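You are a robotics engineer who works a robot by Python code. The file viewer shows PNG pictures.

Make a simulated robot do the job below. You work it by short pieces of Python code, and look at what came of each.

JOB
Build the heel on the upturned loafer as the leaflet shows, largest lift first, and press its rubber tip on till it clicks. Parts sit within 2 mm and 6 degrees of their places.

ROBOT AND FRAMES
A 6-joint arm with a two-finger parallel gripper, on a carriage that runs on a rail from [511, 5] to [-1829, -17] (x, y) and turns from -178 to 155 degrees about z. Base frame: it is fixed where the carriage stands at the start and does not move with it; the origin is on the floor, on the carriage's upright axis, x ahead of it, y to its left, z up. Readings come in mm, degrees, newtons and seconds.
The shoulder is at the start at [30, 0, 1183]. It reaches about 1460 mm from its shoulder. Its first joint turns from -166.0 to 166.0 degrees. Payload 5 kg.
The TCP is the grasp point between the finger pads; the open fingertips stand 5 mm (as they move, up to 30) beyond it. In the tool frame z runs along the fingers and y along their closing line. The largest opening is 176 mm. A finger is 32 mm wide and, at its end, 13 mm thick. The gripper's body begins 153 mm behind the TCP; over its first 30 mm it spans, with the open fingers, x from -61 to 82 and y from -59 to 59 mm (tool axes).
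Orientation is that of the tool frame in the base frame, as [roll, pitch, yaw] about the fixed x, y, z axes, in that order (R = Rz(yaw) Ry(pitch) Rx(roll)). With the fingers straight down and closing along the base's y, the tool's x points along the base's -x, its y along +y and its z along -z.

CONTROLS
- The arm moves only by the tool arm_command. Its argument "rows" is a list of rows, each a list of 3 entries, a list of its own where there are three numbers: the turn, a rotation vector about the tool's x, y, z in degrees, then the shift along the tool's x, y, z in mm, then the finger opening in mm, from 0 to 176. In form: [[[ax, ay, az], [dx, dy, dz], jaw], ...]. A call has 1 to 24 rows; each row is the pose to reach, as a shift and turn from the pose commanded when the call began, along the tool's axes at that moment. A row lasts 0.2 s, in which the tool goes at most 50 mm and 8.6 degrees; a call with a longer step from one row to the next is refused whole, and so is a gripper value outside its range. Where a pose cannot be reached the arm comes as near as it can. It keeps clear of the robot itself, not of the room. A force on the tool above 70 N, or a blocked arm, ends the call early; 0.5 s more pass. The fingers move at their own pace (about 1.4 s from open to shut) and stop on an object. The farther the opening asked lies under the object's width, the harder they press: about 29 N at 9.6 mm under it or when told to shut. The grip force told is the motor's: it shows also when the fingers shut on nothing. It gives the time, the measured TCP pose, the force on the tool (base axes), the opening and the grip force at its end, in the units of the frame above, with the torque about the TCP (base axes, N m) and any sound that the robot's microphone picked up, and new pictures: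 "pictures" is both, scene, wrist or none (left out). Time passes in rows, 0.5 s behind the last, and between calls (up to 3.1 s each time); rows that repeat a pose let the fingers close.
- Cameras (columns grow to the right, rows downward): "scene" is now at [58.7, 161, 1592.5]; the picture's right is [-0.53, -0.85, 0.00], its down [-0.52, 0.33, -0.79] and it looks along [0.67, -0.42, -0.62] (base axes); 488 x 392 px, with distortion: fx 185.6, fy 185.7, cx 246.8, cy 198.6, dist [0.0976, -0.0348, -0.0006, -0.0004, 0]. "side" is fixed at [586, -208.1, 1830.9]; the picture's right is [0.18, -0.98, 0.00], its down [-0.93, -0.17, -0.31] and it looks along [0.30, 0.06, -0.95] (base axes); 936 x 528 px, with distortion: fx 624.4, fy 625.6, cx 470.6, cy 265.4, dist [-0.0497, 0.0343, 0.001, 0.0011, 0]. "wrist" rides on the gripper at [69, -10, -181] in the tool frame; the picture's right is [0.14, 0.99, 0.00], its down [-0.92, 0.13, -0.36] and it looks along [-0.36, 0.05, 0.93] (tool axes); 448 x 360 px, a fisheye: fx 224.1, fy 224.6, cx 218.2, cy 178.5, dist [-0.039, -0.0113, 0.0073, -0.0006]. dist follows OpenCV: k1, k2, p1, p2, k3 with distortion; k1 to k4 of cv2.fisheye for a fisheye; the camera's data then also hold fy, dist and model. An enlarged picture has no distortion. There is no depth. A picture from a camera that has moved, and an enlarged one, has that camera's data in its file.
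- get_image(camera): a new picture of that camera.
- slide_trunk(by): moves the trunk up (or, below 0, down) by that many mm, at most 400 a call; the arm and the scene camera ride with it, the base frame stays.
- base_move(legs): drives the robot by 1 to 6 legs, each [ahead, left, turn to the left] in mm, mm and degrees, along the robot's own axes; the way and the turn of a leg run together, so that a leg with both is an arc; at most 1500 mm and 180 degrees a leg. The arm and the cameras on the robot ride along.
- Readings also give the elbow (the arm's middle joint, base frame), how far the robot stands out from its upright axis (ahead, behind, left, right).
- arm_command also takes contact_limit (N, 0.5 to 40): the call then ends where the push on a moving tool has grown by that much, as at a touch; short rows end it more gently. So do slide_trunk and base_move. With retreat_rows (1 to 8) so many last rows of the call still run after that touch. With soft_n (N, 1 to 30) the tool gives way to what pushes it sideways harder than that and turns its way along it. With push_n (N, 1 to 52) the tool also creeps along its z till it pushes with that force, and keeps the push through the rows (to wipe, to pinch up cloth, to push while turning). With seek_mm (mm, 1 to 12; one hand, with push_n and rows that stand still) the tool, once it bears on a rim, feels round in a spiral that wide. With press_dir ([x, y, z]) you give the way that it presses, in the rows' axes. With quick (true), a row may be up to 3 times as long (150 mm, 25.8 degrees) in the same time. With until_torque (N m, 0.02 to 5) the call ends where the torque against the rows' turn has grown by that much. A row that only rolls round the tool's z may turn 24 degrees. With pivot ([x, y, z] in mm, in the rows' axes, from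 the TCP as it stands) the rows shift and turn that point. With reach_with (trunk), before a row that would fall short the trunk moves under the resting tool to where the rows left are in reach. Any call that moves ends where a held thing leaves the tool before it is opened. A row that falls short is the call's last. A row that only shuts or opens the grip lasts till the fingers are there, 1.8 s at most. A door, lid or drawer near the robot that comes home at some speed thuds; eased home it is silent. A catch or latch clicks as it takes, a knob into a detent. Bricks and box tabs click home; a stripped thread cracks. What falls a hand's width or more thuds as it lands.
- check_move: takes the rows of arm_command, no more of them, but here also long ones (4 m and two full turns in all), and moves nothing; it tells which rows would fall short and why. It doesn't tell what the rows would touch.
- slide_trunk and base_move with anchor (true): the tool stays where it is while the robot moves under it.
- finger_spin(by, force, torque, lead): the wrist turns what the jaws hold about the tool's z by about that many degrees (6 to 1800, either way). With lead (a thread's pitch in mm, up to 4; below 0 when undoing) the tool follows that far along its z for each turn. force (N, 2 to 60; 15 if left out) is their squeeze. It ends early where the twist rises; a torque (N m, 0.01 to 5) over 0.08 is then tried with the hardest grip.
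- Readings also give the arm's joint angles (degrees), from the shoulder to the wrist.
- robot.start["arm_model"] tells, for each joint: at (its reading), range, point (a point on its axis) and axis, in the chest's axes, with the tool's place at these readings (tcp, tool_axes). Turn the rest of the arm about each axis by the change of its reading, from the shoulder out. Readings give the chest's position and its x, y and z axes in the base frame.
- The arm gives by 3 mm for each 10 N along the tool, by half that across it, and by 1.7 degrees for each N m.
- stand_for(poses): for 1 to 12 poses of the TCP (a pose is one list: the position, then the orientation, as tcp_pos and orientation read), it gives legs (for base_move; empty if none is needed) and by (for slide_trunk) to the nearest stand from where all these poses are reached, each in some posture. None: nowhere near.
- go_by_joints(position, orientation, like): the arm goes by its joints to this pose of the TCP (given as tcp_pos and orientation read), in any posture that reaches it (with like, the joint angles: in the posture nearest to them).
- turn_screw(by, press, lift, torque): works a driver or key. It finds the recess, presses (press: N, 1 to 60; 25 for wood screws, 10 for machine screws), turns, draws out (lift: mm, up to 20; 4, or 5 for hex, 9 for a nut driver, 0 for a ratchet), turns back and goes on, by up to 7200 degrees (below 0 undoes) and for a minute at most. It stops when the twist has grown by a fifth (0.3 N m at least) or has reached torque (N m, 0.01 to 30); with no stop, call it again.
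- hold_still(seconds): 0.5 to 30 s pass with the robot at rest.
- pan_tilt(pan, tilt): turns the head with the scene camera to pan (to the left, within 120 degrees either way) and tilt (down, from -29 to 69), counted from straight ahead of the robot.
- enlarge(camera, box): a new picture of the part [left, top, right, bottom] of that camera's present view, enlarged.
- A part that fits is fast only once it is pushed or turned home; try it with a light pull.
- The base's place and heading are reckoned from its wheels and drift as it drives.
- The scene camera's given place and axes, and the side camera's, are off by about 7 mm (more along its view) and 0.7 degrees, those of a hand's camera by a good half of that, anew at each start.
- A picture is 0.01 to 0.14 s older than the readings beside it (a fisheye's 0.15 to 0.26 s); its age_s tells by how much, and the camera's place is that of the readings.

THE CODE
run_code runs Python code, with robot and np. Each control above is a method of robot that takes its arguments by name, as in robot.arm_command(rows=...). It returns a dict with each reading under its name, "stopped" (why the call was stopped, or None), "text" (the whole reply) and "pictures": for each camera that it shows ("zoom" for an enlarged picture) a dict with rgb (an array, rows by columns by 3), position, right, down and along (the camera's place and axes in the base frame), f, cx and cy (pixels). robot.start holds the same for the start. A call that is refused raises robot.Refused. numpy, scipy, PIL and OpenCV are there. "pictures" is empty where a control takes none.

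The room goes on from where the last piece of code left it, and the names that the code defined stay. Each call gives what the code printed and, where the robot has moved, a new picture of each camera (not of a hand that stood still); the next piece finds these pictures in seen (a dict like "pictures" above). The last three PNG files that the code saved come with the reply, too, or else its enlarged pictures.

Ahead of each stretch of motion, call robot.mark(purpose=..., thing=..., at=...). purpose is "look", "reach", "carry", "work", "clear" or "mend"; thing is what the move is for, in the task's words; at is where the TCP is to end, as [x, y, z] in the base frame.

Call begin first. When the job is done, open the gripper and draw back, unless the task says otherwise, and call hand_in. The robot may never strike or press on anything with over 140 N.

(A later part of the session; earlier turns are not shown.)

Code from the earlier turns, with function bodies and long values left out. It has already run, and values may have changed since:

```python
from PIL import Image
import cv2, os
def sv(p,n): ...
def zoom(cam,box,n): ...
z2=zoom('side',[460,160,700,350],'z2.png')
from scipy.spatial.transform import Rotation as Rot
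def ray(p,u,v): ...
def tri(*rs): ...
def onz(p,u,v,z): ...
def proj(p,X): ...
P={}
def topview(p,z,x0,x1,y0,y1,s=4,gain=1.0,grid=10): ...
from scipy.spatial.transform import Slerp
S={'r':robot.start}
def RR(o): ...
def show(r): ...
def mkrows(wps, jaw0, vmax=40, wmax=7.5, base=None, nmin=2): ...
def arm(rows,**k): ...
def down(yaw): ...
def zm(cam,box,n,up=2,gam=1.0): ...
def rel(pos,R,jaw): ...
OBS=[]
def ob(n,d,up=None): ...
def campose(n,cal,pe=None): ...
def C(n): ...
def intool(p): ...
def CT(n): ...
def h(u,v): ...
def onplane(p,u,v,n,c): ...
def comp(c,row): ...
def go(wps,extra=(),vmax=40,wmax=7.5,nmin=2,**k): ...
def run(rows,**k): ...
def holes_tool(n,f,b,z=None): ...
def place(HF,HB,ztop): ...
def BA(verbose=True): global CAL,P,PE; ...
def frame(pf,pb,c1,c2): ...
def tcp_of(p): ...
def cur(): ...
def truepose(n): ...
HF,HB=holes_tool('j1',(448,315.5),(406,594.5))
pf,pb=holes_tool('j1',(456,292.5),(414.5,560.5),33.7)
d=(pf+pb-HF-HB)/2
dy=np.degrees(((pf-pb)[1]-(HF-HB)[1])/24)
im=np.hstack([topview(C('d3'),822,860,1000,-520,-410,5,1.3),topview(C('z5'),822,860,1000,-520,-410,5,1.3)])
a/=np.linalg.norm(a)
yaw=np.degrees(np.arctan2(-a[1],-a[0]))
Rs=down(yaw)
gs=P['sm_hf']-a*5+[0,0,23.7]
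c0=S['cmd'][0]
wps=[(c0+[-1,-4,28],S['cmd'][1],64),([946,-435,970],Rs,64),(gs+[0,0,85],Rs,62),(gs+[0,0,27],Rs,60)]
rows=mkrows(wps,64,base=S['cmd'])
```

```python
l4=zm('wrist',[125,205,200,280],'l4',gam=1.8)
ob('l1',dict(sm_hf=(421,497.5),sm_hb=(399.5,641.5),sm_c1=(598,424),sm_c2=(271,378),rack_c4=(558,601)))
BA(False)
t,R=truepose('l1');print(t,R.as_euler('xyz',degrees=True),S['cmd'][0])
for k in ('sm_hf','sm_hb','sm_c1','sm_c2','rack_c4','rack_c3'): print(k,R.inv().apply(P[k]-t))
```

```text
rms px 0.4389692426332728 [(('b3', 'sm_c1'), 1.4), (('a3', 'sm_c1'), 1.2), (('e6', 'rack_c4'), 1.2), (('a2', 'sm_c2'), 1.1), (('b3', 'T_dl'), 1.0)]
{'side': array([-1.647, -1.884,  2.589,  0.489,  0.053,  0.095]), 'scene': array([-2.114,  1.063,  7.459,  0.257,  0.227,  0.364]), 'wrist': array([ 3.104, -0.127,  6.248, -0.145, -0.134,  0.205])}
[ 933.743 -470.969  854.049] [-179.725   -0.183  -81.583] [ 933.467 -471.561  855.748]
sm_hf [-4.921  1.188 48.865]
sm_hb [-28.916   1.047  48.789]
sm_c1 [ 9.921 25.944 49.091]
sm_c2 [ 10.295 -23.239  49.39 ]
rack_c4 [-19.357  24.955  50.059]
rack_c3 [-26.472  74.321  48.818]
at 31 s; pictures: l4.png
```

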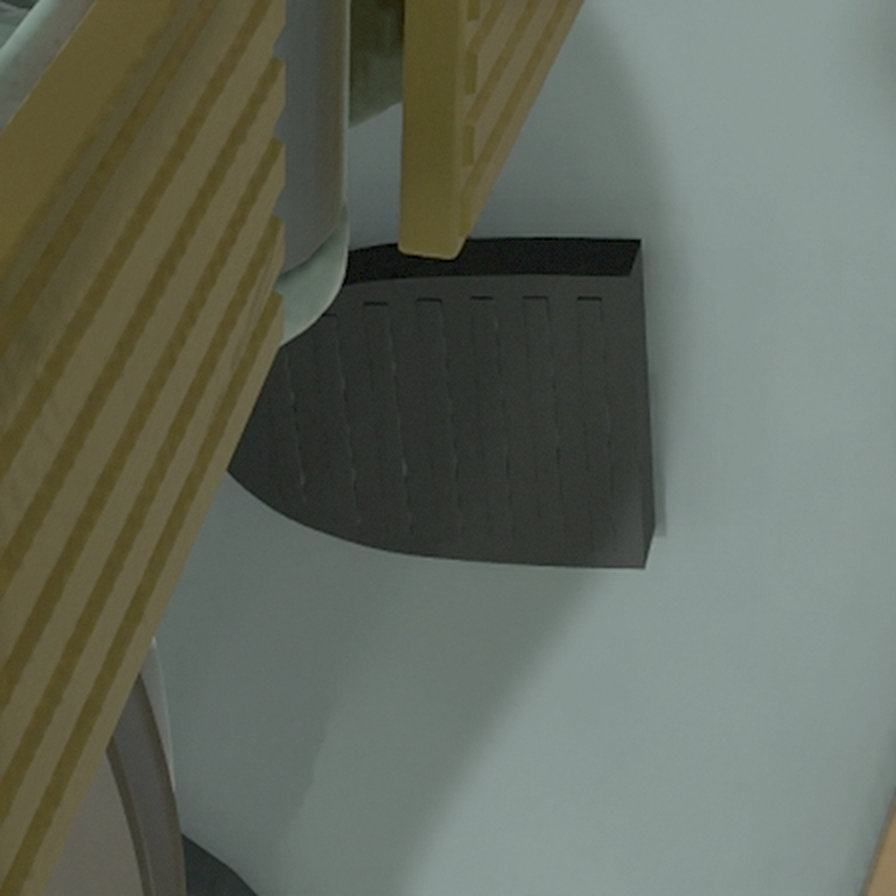

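```python
rows=[[[0,0,0.3],[0,1.0,z],60] for z in (5,10,15,20,23.5,25.7)]
r=run(rows,contact_limit=4)
m0=zm('wrist',[178,138,253,213],'m0',gam=1.5)
```

```text
{'stopped': None, 'time': 32.6, 'tcp_pos': [932.3, -471.9, 830.1], 'orientation': [-179.9, 0.0, -82.1], 'ft_force': [0.5, 0.2, 0.1], 'wrist_torque': [0.02, 0.03, 0.0], 'finger_gap': 61.3, 'finger_force': 0.0, 'joint angles': [27.6, 66.0, 0.0, 60.4, 0.0, 53.4, -125.5]}
6 rows; err [-0.957  1.785 -0.998] [-0.082 -0.151  0.016] []
at 33 s; pictures: scene, wrist, side, m0.png
```

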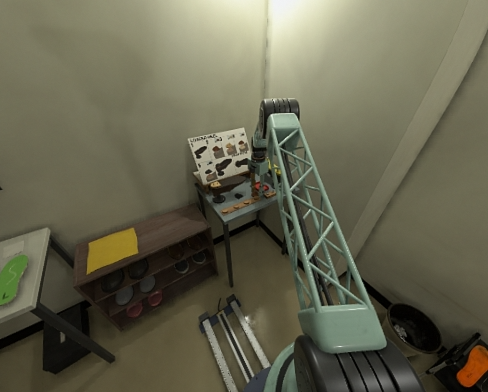

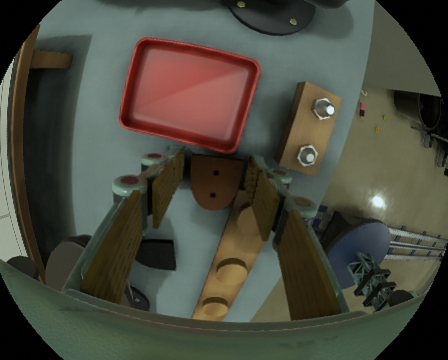

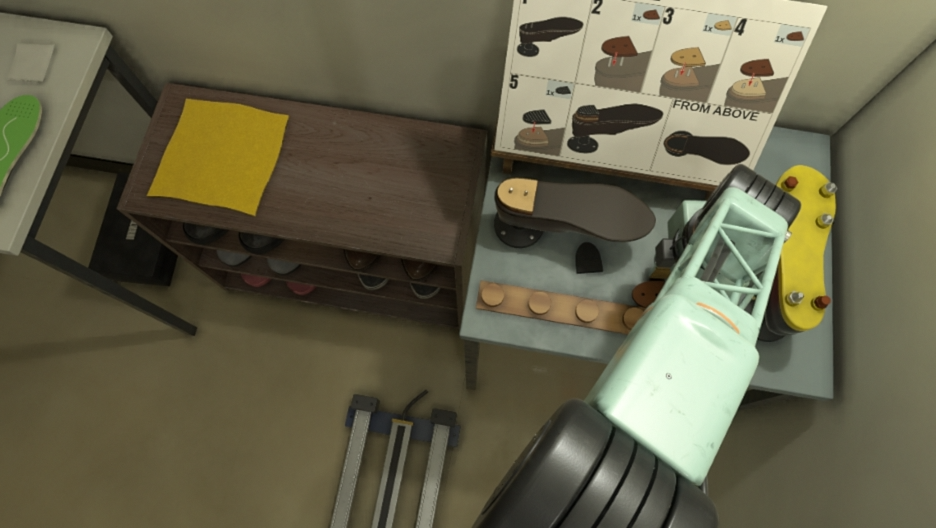

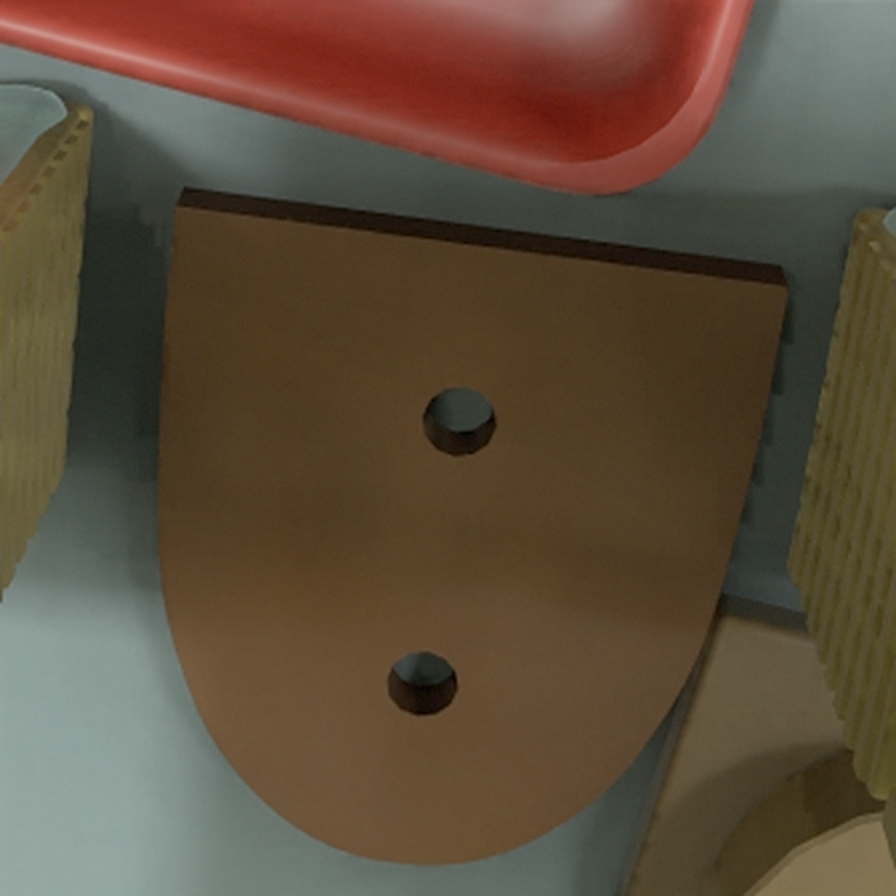

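```python
print(holes_tool('m0',(459,421),(422.5,683.5)))
for z in (22,24,26): print(z,np.linalg.norm(onz(CT('m0'),*h(175,205),z)-onz(CT('m0'),*h(789,288),z)),np.linalg.norm(P['sm_c1']-P['sm_c2']))
r=run([[[0,0,0],[0,0,0],38],[[0,0,0],[0,0,0],38]])
m1=zm('wrist',[178,138,253,213],'m1',gam=1.5)
```

```text
(array([-5.695,  1.413, 25.656]), array([-29.663,   1.466,  25.656]))
22 48.51196798804356 49.18557042850158
24 49.00338487294072 49.18557042850158
26 49.49480175783789 49.18557042850158
{'stopped': None, 'time': 33.6, 'tcp_pos': [932.2, -471.9, 830.5], 'orientation': [-179.9, 0.0, -82.1], 'ft_force': [0.1, 0.1, 0.0], 'wrist_torque': [-0.03, 0.02, 0.02], 'finger_gap': 48.8, 'finger_force': 28.9, 'joint angles': [27.6, 66.0, 0.0, 60.4, 0.0, 53.4, -125.5]}
2 rows; err [-1.047  1.825 -0.518] [-0.102 -0.153  0.009] []
at 34 s; pictures: scene, wrist, side, m1.png
```

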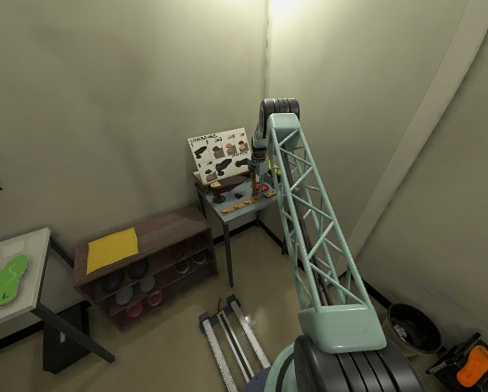

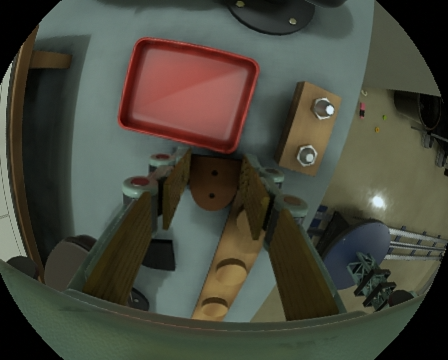

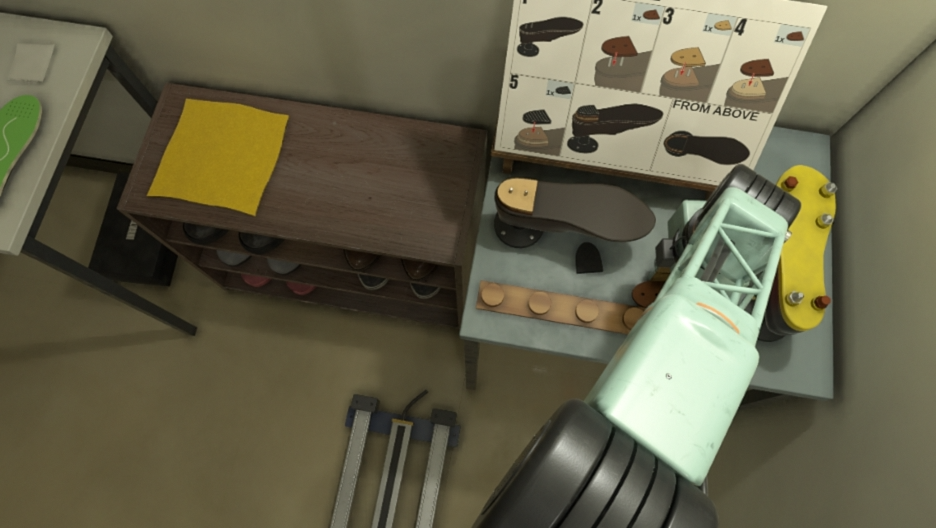

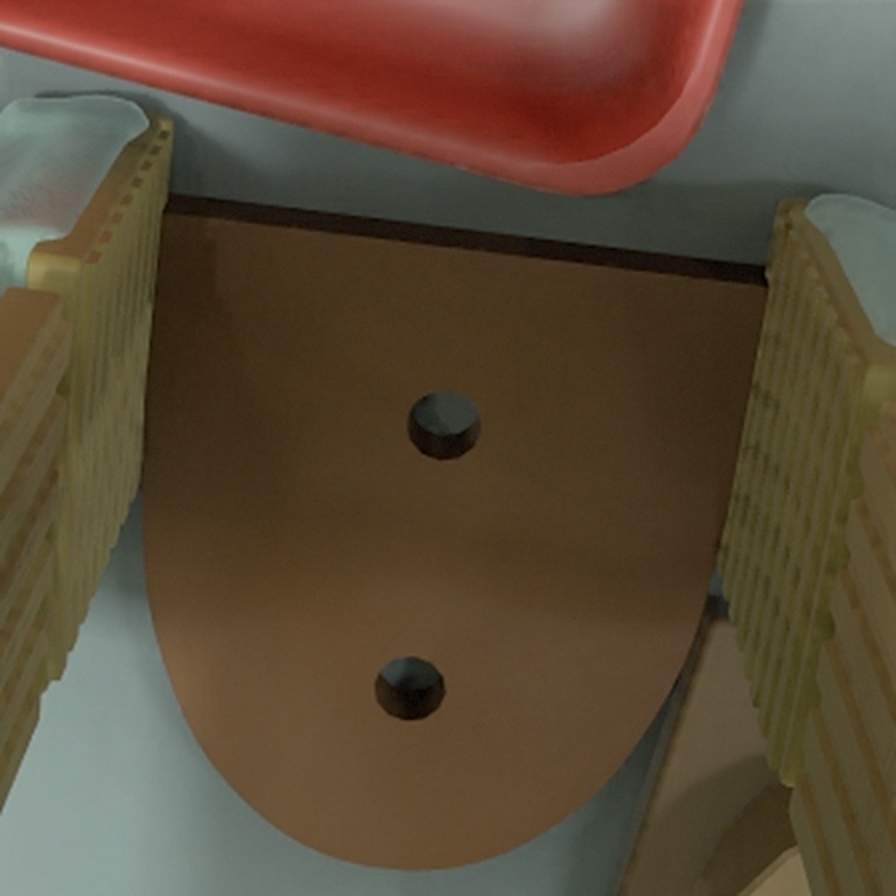

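```python
HF,HB=holes_tool('m1',(444,425.5),(410,688.5));print(HF,HB)
g,R,yaw=place(HF,HB,P['pin_f_top'][2]+6+4.5);print(g,yaw)
c0=S['cmd'][0]
wps=[(c0+[1,0,30],S['cmd'][1],38),([936,-455,950],S['cmd'][1],38),([970,-350,995],R,38),(g+[-3,-10,15],R,38),(g,R,38)]
rows=mkrows(wps,38,base=S['cmd']);rows.append(rows[-1]);rows.append(rows[-1])
for w in rows: print(comp(S['cmd'],w)[0].round(),end=' ')
robot.mark(purpose='carry',thing='smallest lift',at=(g-[0,0,14]).tolist())
r=run(rows)
n1=zm('wrist',[178,138,253,213],'n1',gam=1.5)
n2=zm('scene',[195,160,250,205],'n2',gam=1.4)
n3=zm('wrist',[60,120,155,210],'n3',gam=1.2)
```

```text
[-6.068  0.221 25.158] [-30.034   0.443  25.158]
[1018.893 -221.52   973.17 ] 270.06861363187113
[ 933. -472.  840.] [ 934. -472.  869.] [ 935. -466.  912.] [ 936. -457.  947.] [ 941. -436.  968.] [ 953. -399.  986.] [ 967. -358.  995.] [ 981. -321.  995.] [ 997. -282.  993.] [1011. -246.  990.] [1017. -226.  983.] [1019. -222.  973.] [1019. -222.  973.] [1019. -222.  973.] {'stopped': None, 'time': 36.5, 'tcp_pos': [1018.2, -223.4, 973.6], 'orientation': [-179.9, -0.1, -90.0], 'ft_force': [-0.1, -0.3, 0.4], 'wrist_torque': [0.01, -0.02, -0.01], 'finger_gap': 48.8, 'finger_force': 28.4, 'joint angles': [12.7, 58.3, 0.0, 59.4, -0.1, 62.2, -102.6]}
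14 rows; err [ 1.107 -2.44   0.31 ] [-0.087 -0.092 -0.163] []
at 37 s; pictures: scene, wrist, side, n1.png, n2.png, n3.png
```

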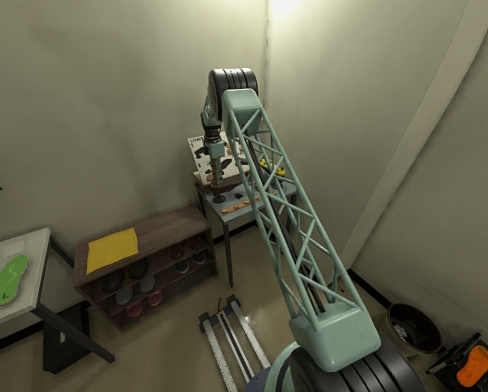

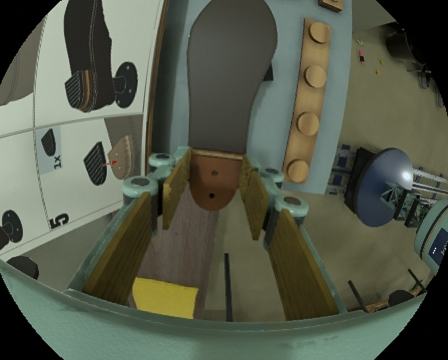

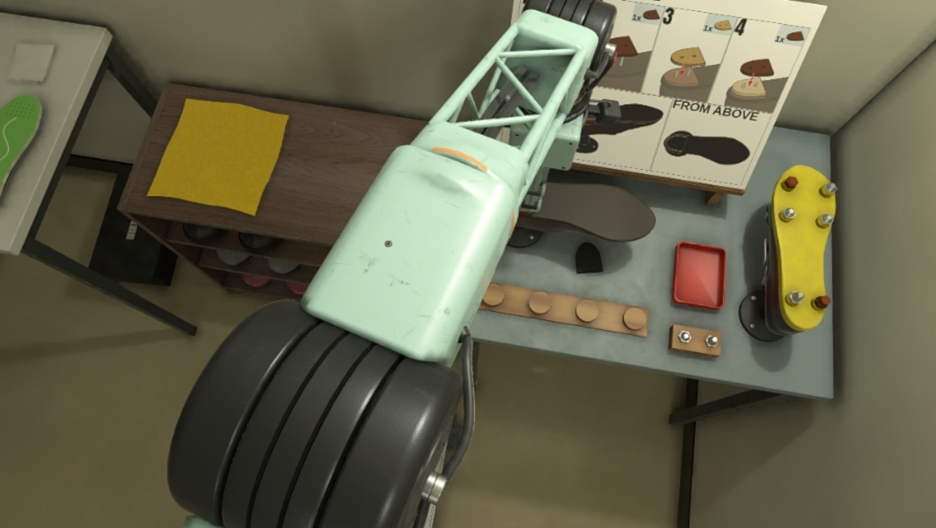

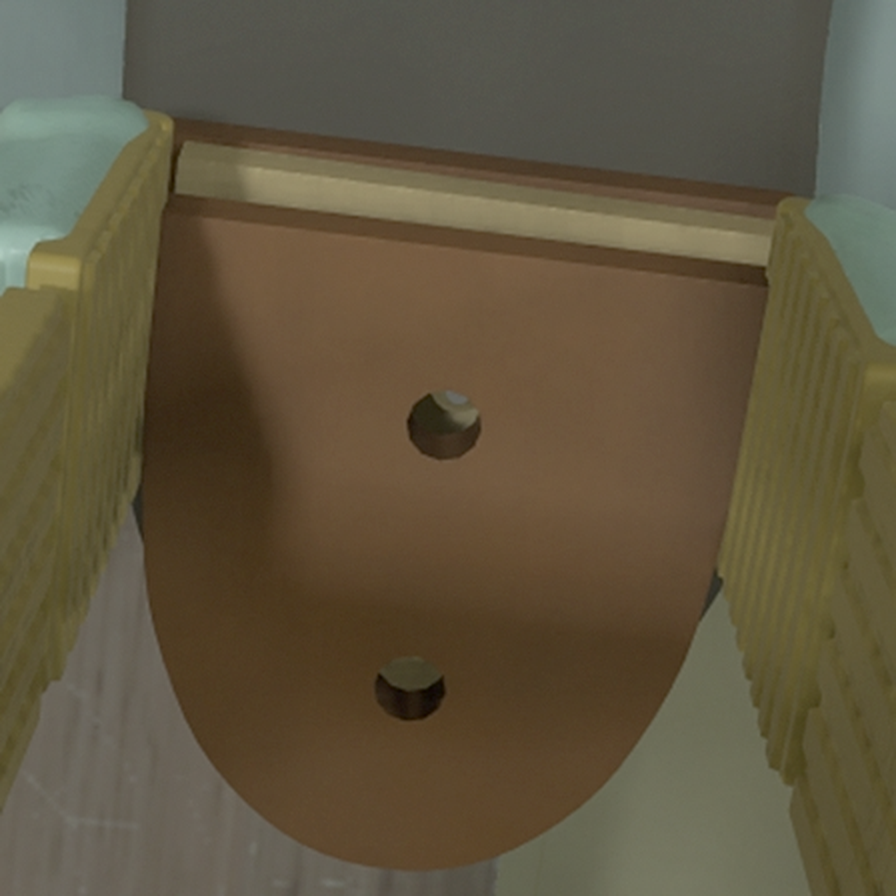

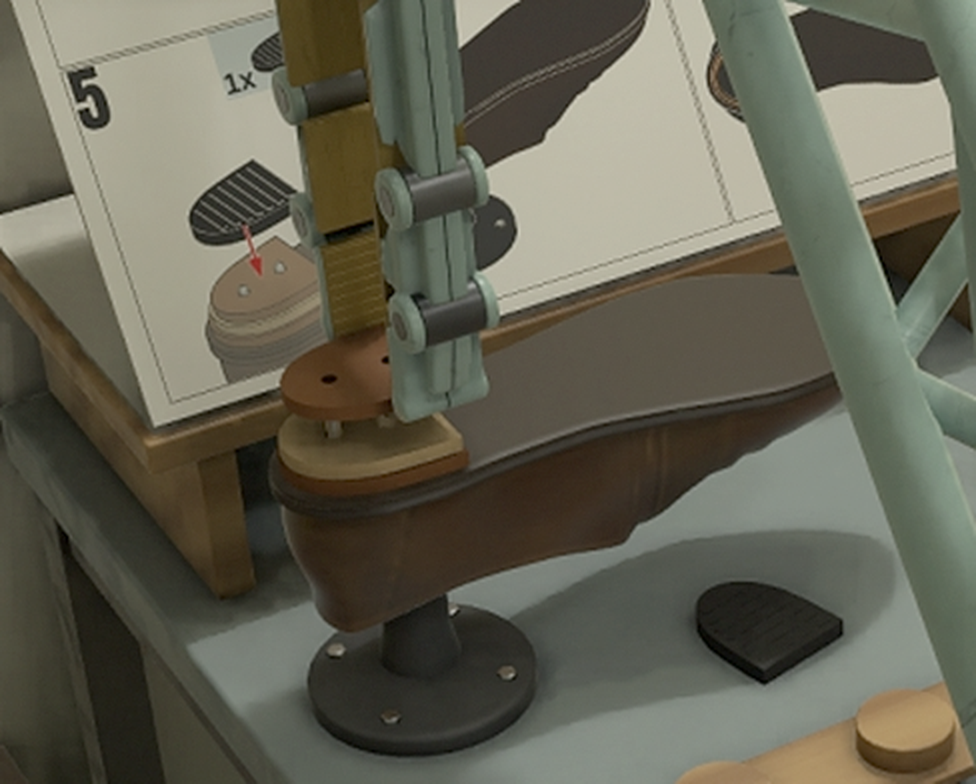

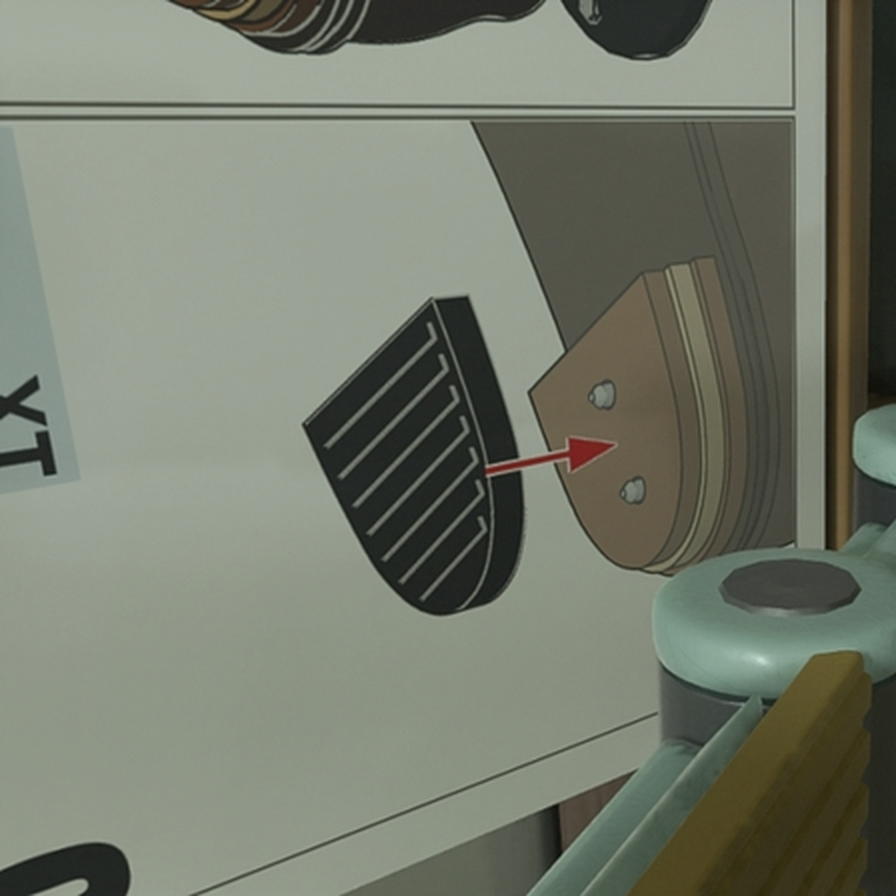

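```python
HF,HB=holes_tool('n1',(444,425.5),(410,688.5));print(HF,HB)
pf=onz(CT('n1'),*h(456,393),35.7);d=pf-HF;print(pf,d)
assert np.abs(d[:2]).max()<1.6
rows=[[[0,0,0],[float(d[0])*.6,float(d[1])*.8,z],38] for z in (1.5,3,5,7,9.5,12,13.5,14.5)]
r=run(rows,contact_limit=6)
o1=zm('wrist',[178,138,253,213],'o1',gam=1.5)
o2=zm('scene',[195,160,250,205],'o2',gam=1.4)
```

```text
[-6.05   0.224 25.165] [-30.016   0.445  25.165]
[-6.821  1.216 35.7  ] [-0.771  0.993 10.535]
{'stopped': None, 'time': 38.5, 'tcp_pos': [1016.5, -220.2, 958.6], 'orientation': [-179.9, -0.1, -90.0], 'ft_force': [0.9, 0.3, -0.6], 'wrist_torque': [0.02, 0.01, 0.01], 'finger_gap': 48.8, 'finger_force': 28.8, 'joint angles': [12.6, 58.8, 0.0, 60.4, -0.1, 60.8, -102.5]}
8 rows; err [ 0.212  0.119 -0.07 ] [-0.078 -0.046 -0.122] []
at 38 s; pictures: scene, wrist, side, o1.png, o2.png
```

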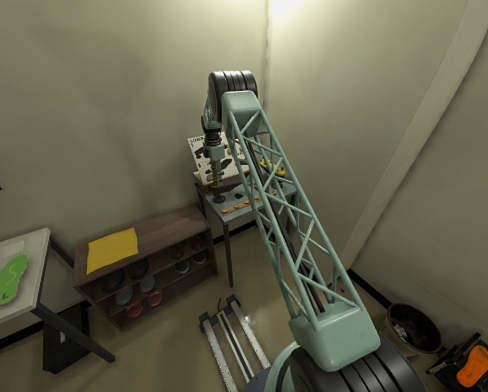

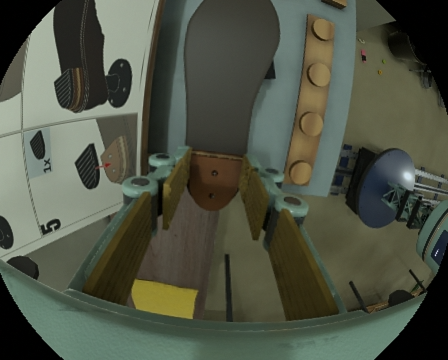

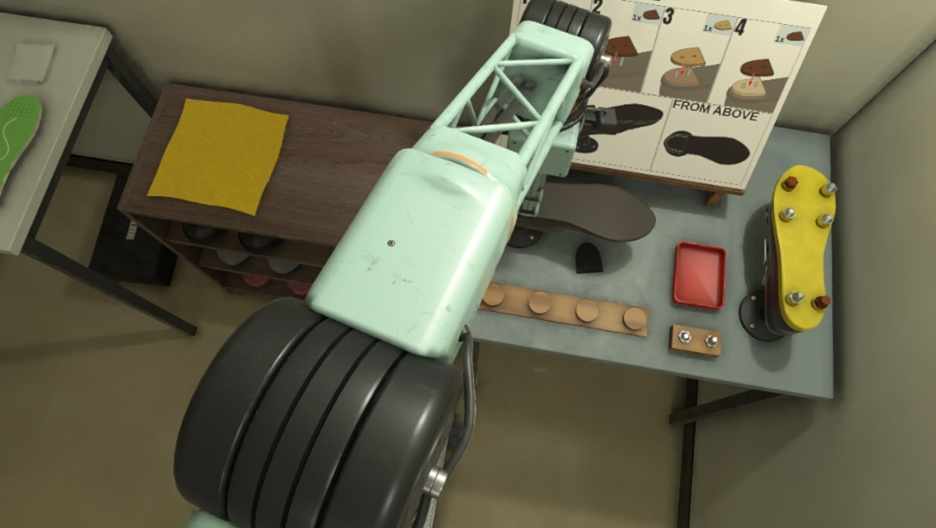

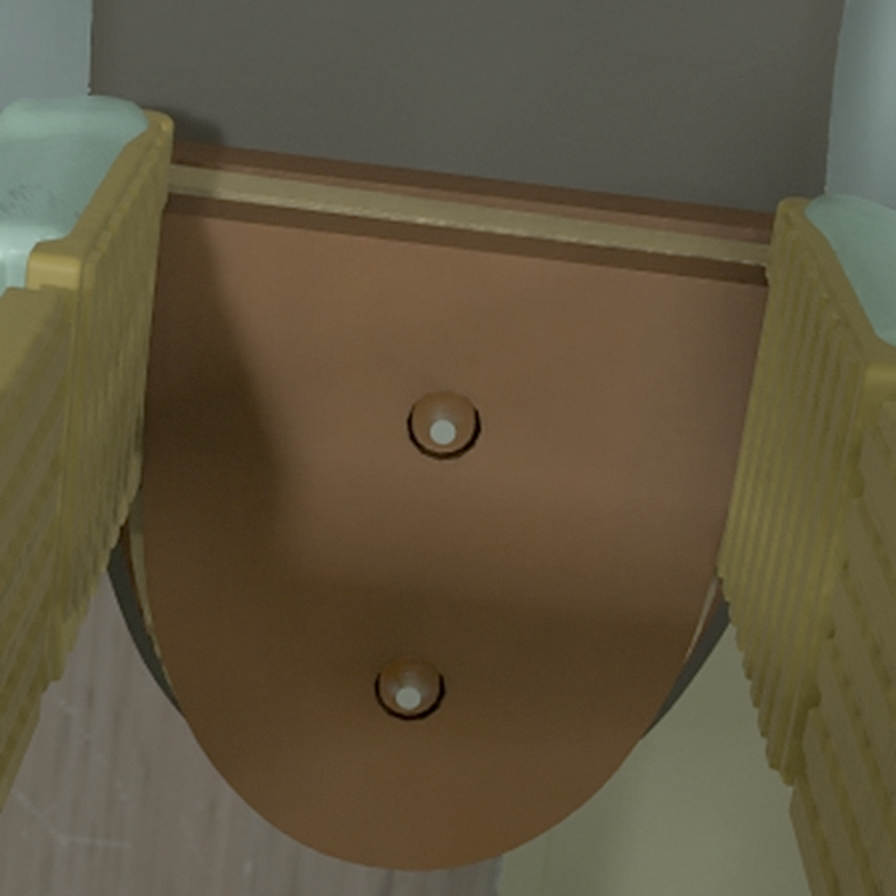

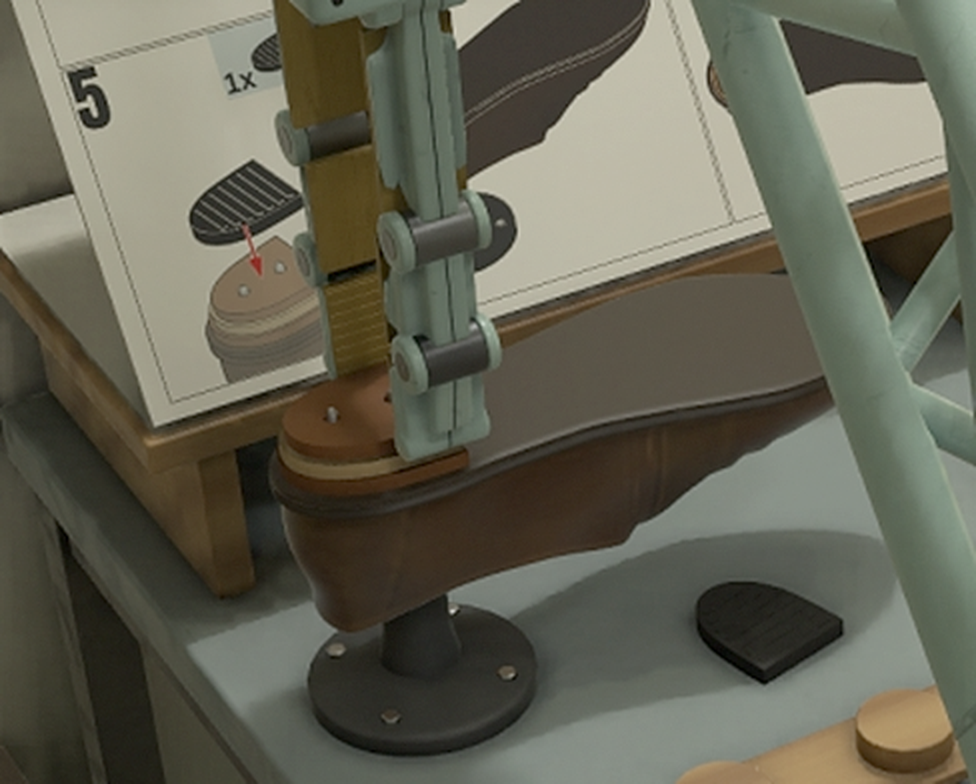

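```python
robot.mark(purpose='clear',thing='smallest lift',at=[1015,-223,985])
r=run([[[0,0,0],[0,0,0],58]])
o3=zm('wrist',[178,138,253,213],'o3',gam=1.5)
o4=zm('wrist',[50,120,145,210],'o4',gam=1.2)
ob('l4',dict(tip_c1=(645,569),tip_c2=(629,276)))
BA(False)
m=(P['tip_c1']+P['tip_c2'])/2;bt=P['tip_c1']-P['tip_c2'];print(m,np.linalg.norm(bt),bt);bt[2]=0;bt/=np.linalg.norm(bt);at=np.cross(bt,[0,0,1]);print(at)
th=np.radians(32);Z=np.array([0,0,1.])
tz=np.sin(th)*at-np.cos(th)*Z;tx=-(np.cos(th)*at+np.sin(th)*Z);Rk=Rot.from_matrix(np.stack([tx,np.cross(tz,tx),tz],1))
corner=m+23*at-7.2*Z;gk=corner-16*tx-30*tz;print(gk,Rk.as_euler('xyz',degrees=True))
im=cv2.resize(z2['rgb'],None,fx=1.5,fy=1.5);p=C('z2')
for sy in(-1,1):
  for y in(29,59):
    for x in(-18,18):
        q=proj(p,np.array([gk+Rk.apply([x,sy*(y if z<0 else min(y,42)),z]) for z in(30,-10,-153)]))*1.5
        cv2.polylines(im,[q.astype(np.int32)],False,(0,255,255) if x<0 else (255,255,0),1)
Image.fromarray(im).save('t1.png')
Image.fromarray(np.hstack([topview(C('a2'),m[2],935,1015,-380,-310,8,2,5),topview(C('h4'),m[2],935,1015,-380,-310,8,2,5)])).save('t2.png')
print([ (gk+Rk.apply([x,y,-153])).round() for x in(-61,82) for y in(-59,59)])
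```

```text
{'stopped': None, 'time': 39.2, 'tcp_pos': [1016.6, -220.2, 958.9], 'orientation': [-180.0, -0.1, -90.0], 'ft_force': [-0.2, -0.6, 0.3], 'wrist_torque': [0.0, -0.03, -0.01], 'finger_gap': 58.5, 'finger_force': 0.1, 'joint angles': [12.6, 58.8, 0.0, 60.3, -0.1, 60.8, -102.5]}
1 rows; err [0.232 0.169 0.25 ] [-0.064 -0.021 -0.12 ] []
rms px 0.439767970000581 [(('b3', 'sm_c1'), 1.4), (('a3', 'sm_c1'), 1.2), (('e6', 'rack_c4'), 1.1), (('z6', 'pin_b_top'), 1.1), (('b3', 'T_dl'), 1.0)]
{'side': array([-1.324, -1.723,  2.443,  0.498,  0.033,  0.105]), 'scene': array([-2.046,  1.51 ,  7.216,  0.274,  0.223,  0.368]), 'wrist': array([ 3.143, -0.189,  6.212, -0.157, -0.144,  0.203])}
[ 951.913 -348.834  807.038] 44.87754771548356 [-11.556  43.364   0.038]
[ 0.966  0.257 -0.   ]
[ 971.887 -343.512  833.758] [-180.      32.    -165.078]
[array([ 959., -408.,  996.]), array([ 928., -294.,  996.]), array([ 842., -439.,  920.]), array([ 811., -325.,  920.])]
at 39 s; pictures: scene, wrist, side, o4.png, t1.png, t2.png
```

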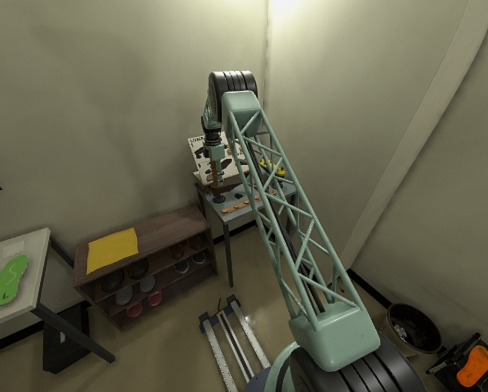

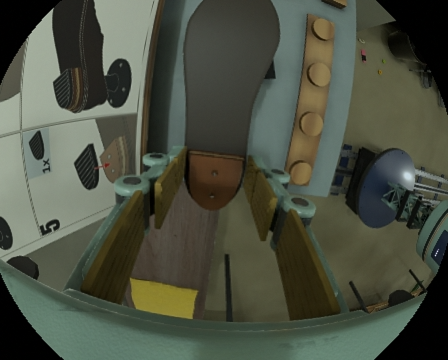

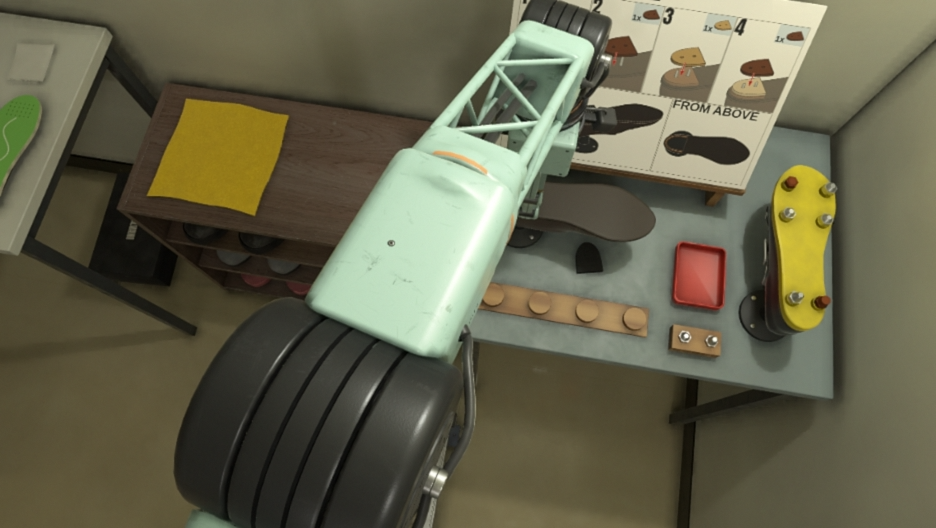

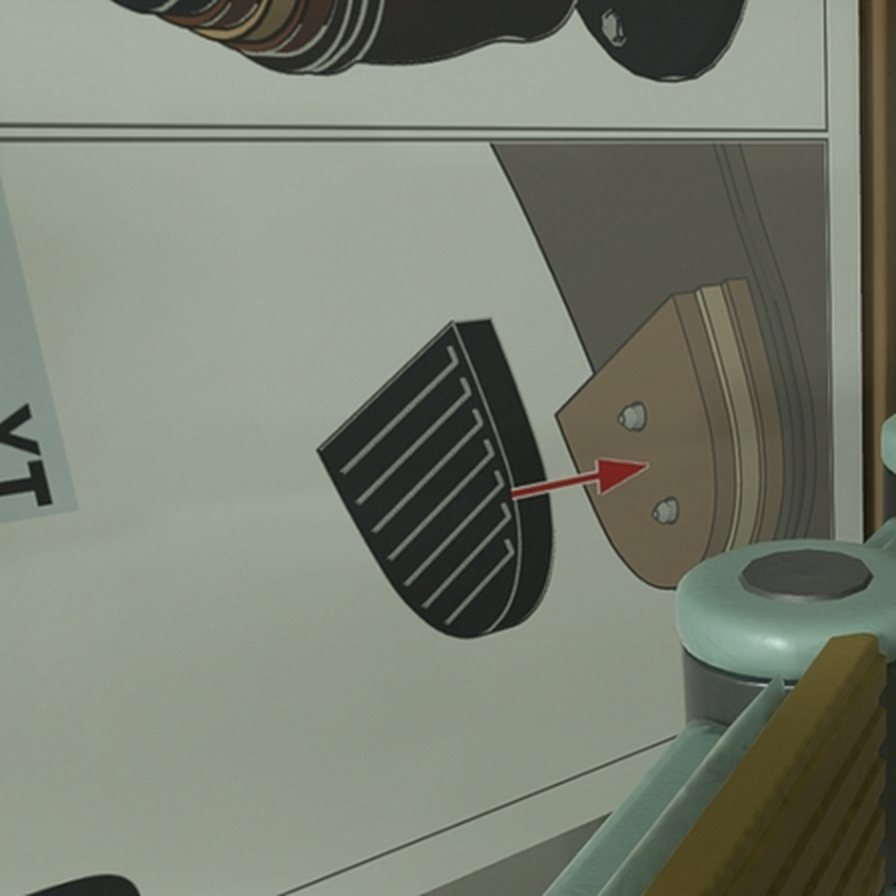

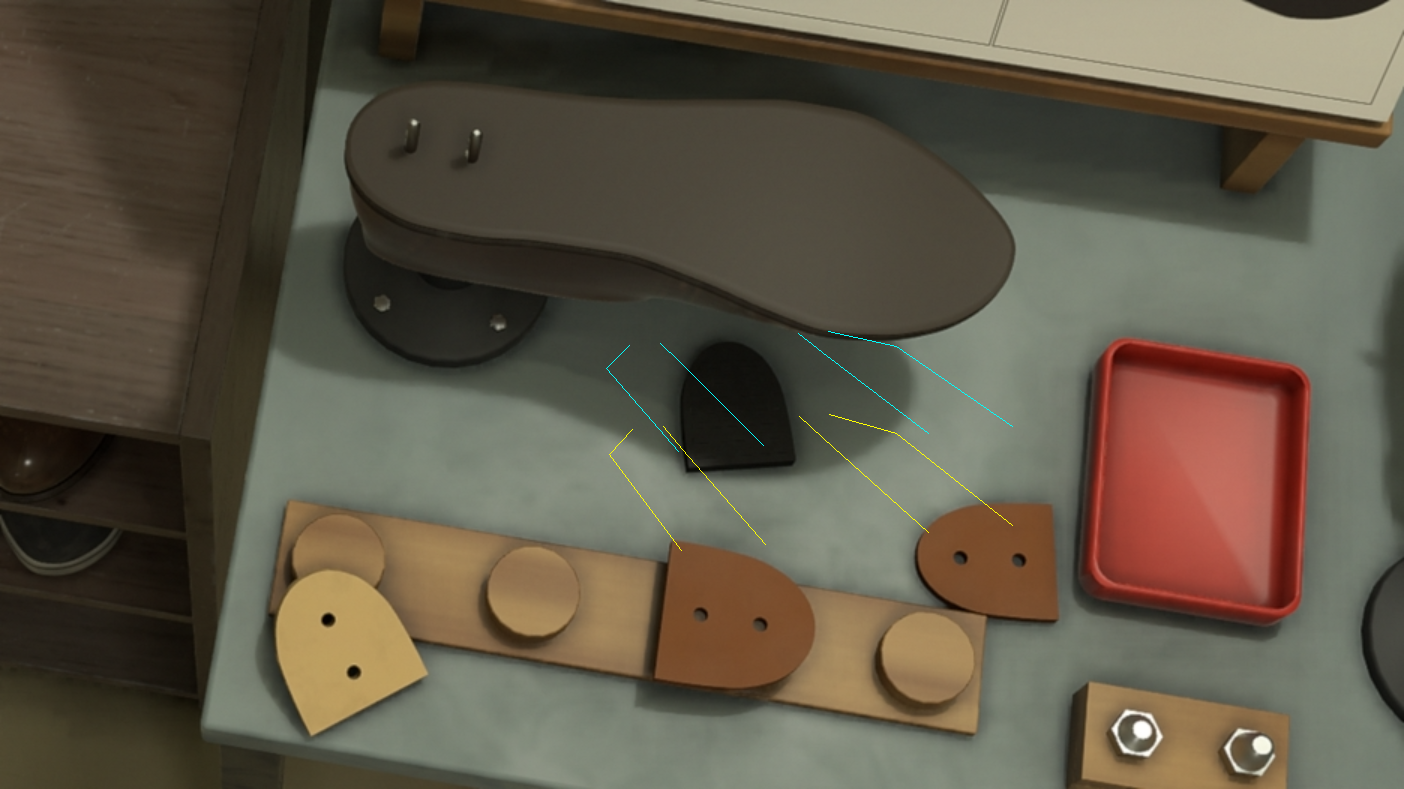

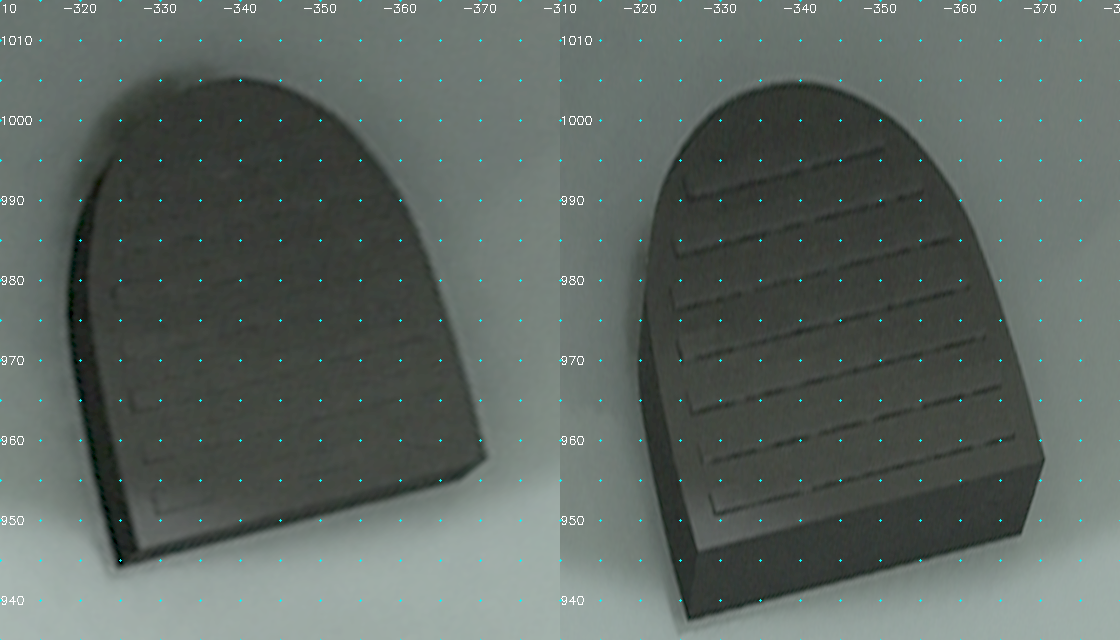

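```python
c0=S['cmd'][0];sl=Slerp([0,1],Rot.concatenate([S['cmd'][1],Rk]))
wps=[(c0+[-2,-2,24],sl(0),58),([940,-310,985],sl(.55),58),(gk-130*tz,sl(.95),58),(gk-32*tz,Rk,58)]
rows=mkrows(wps,58,base=S['cmd']);rows.append(rows[-1])
for w in rows:
    t,R=comp(S['cmd'],w);q=np.array([t+R.apply([x,y,30]) for x in(-17,17) for y in(-42,42)]);print(t.round(),q[:,0].max().round(),q[:,2].min().round())
Rp=RR([180,32,-89.3])
print(robot.check_move(rows=rows+[rel(gk,Rk,58),rel([950,-280,1000],RR([180,32,-125]),58),rel([1018,-209,990],Rp,58),rel([1018,-209,960],Rp,58)])['text'])
```

```text
[1017. -222.  973.] 1059.0 943.0
[1013. -226.  983.] 1056.0 952.0
[1002. -239.  984.] 1048.0 951.0
[ 986. -256.  985.] 1034.0 950.0
[ 968. -276.  985.] 1018.0 949.0
[ 952. -295.  985.] 1002.0 948.0
[ 939. -312.  985.] 989.0 947.0
[ 927. -328.  981.] 976.0 943.0
[ 916. -345.  971.] 963.0 934.0
[ 908. -358.  957.] 952.0 921.0
[ 906. -361.  940.] 948.0 905.0
[ 924. -358.  906.] 965.0 872.0
[ 947. -351.  873.] 987.0 838.0
[ 956. -348.  861.] 996.0 826.0
[ 956. -348.  861.] 996.0 826.0
every row is in reach
at 39 s; pictures: scene, wrist, side
```

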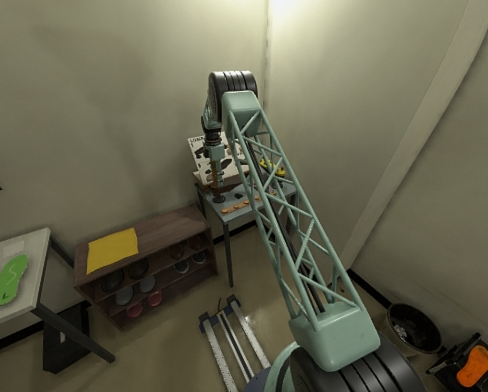

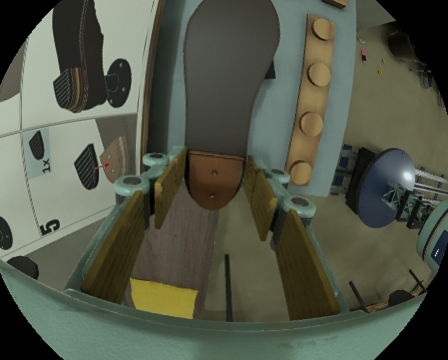

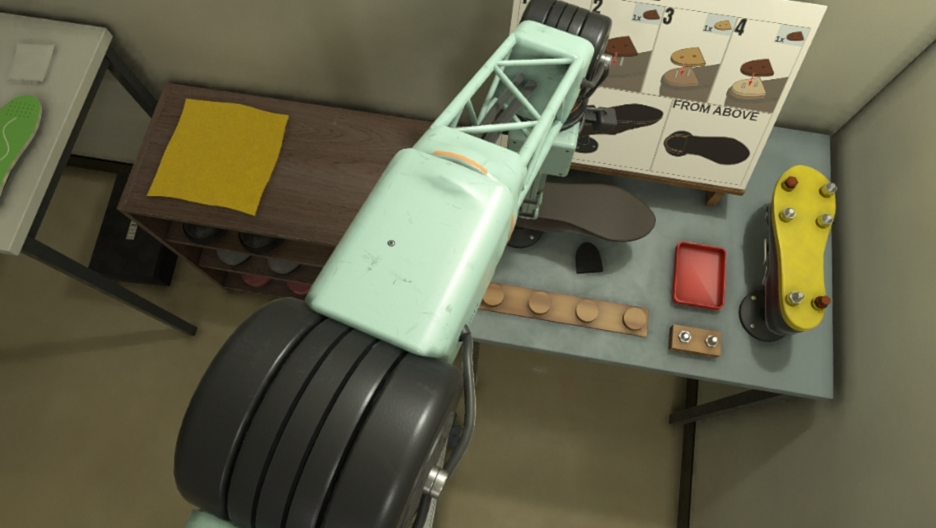

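```python
rows=mkrows(wps,58,vmax=28,base=S['cmd']);rows.append(rows[-1])
robot.mark(purpose='reach',thing='rubber tip',at=gk.tolist())
r=run(rows)
p1=zm('wrist',[178,115,258,195],'p1',gam=1.8)
p2=zm('scene',[200,165,266,220],'p2',gam=1.4)
p3=zm('side',[485,170,563,226],'p3',gam=1.3)
```

```text
{'stopped': None, 'time': 43.0, 'tcp_pos': [955.1, -346.6, 861.0], 'orientation': [-179.9, 32.1, -165.3], 'ft_force': [-0.4, 1.2, 0.3], 'wrist_torque': [0.04, -0.01, 0.01], 'finger_gap': 58.5, 'finger_force': 0.1, 'joint angles': [27.5, 55.3, 0.0, 92.3, 70.8, 22.3, -107.1]}
17 rows; err [-1.002 -0.702  0.634] [ 0.046 -0.11  -0.272] []
at 43 s; pictures: scene, wrist, side, p1.png, p2.png, p3.png
```

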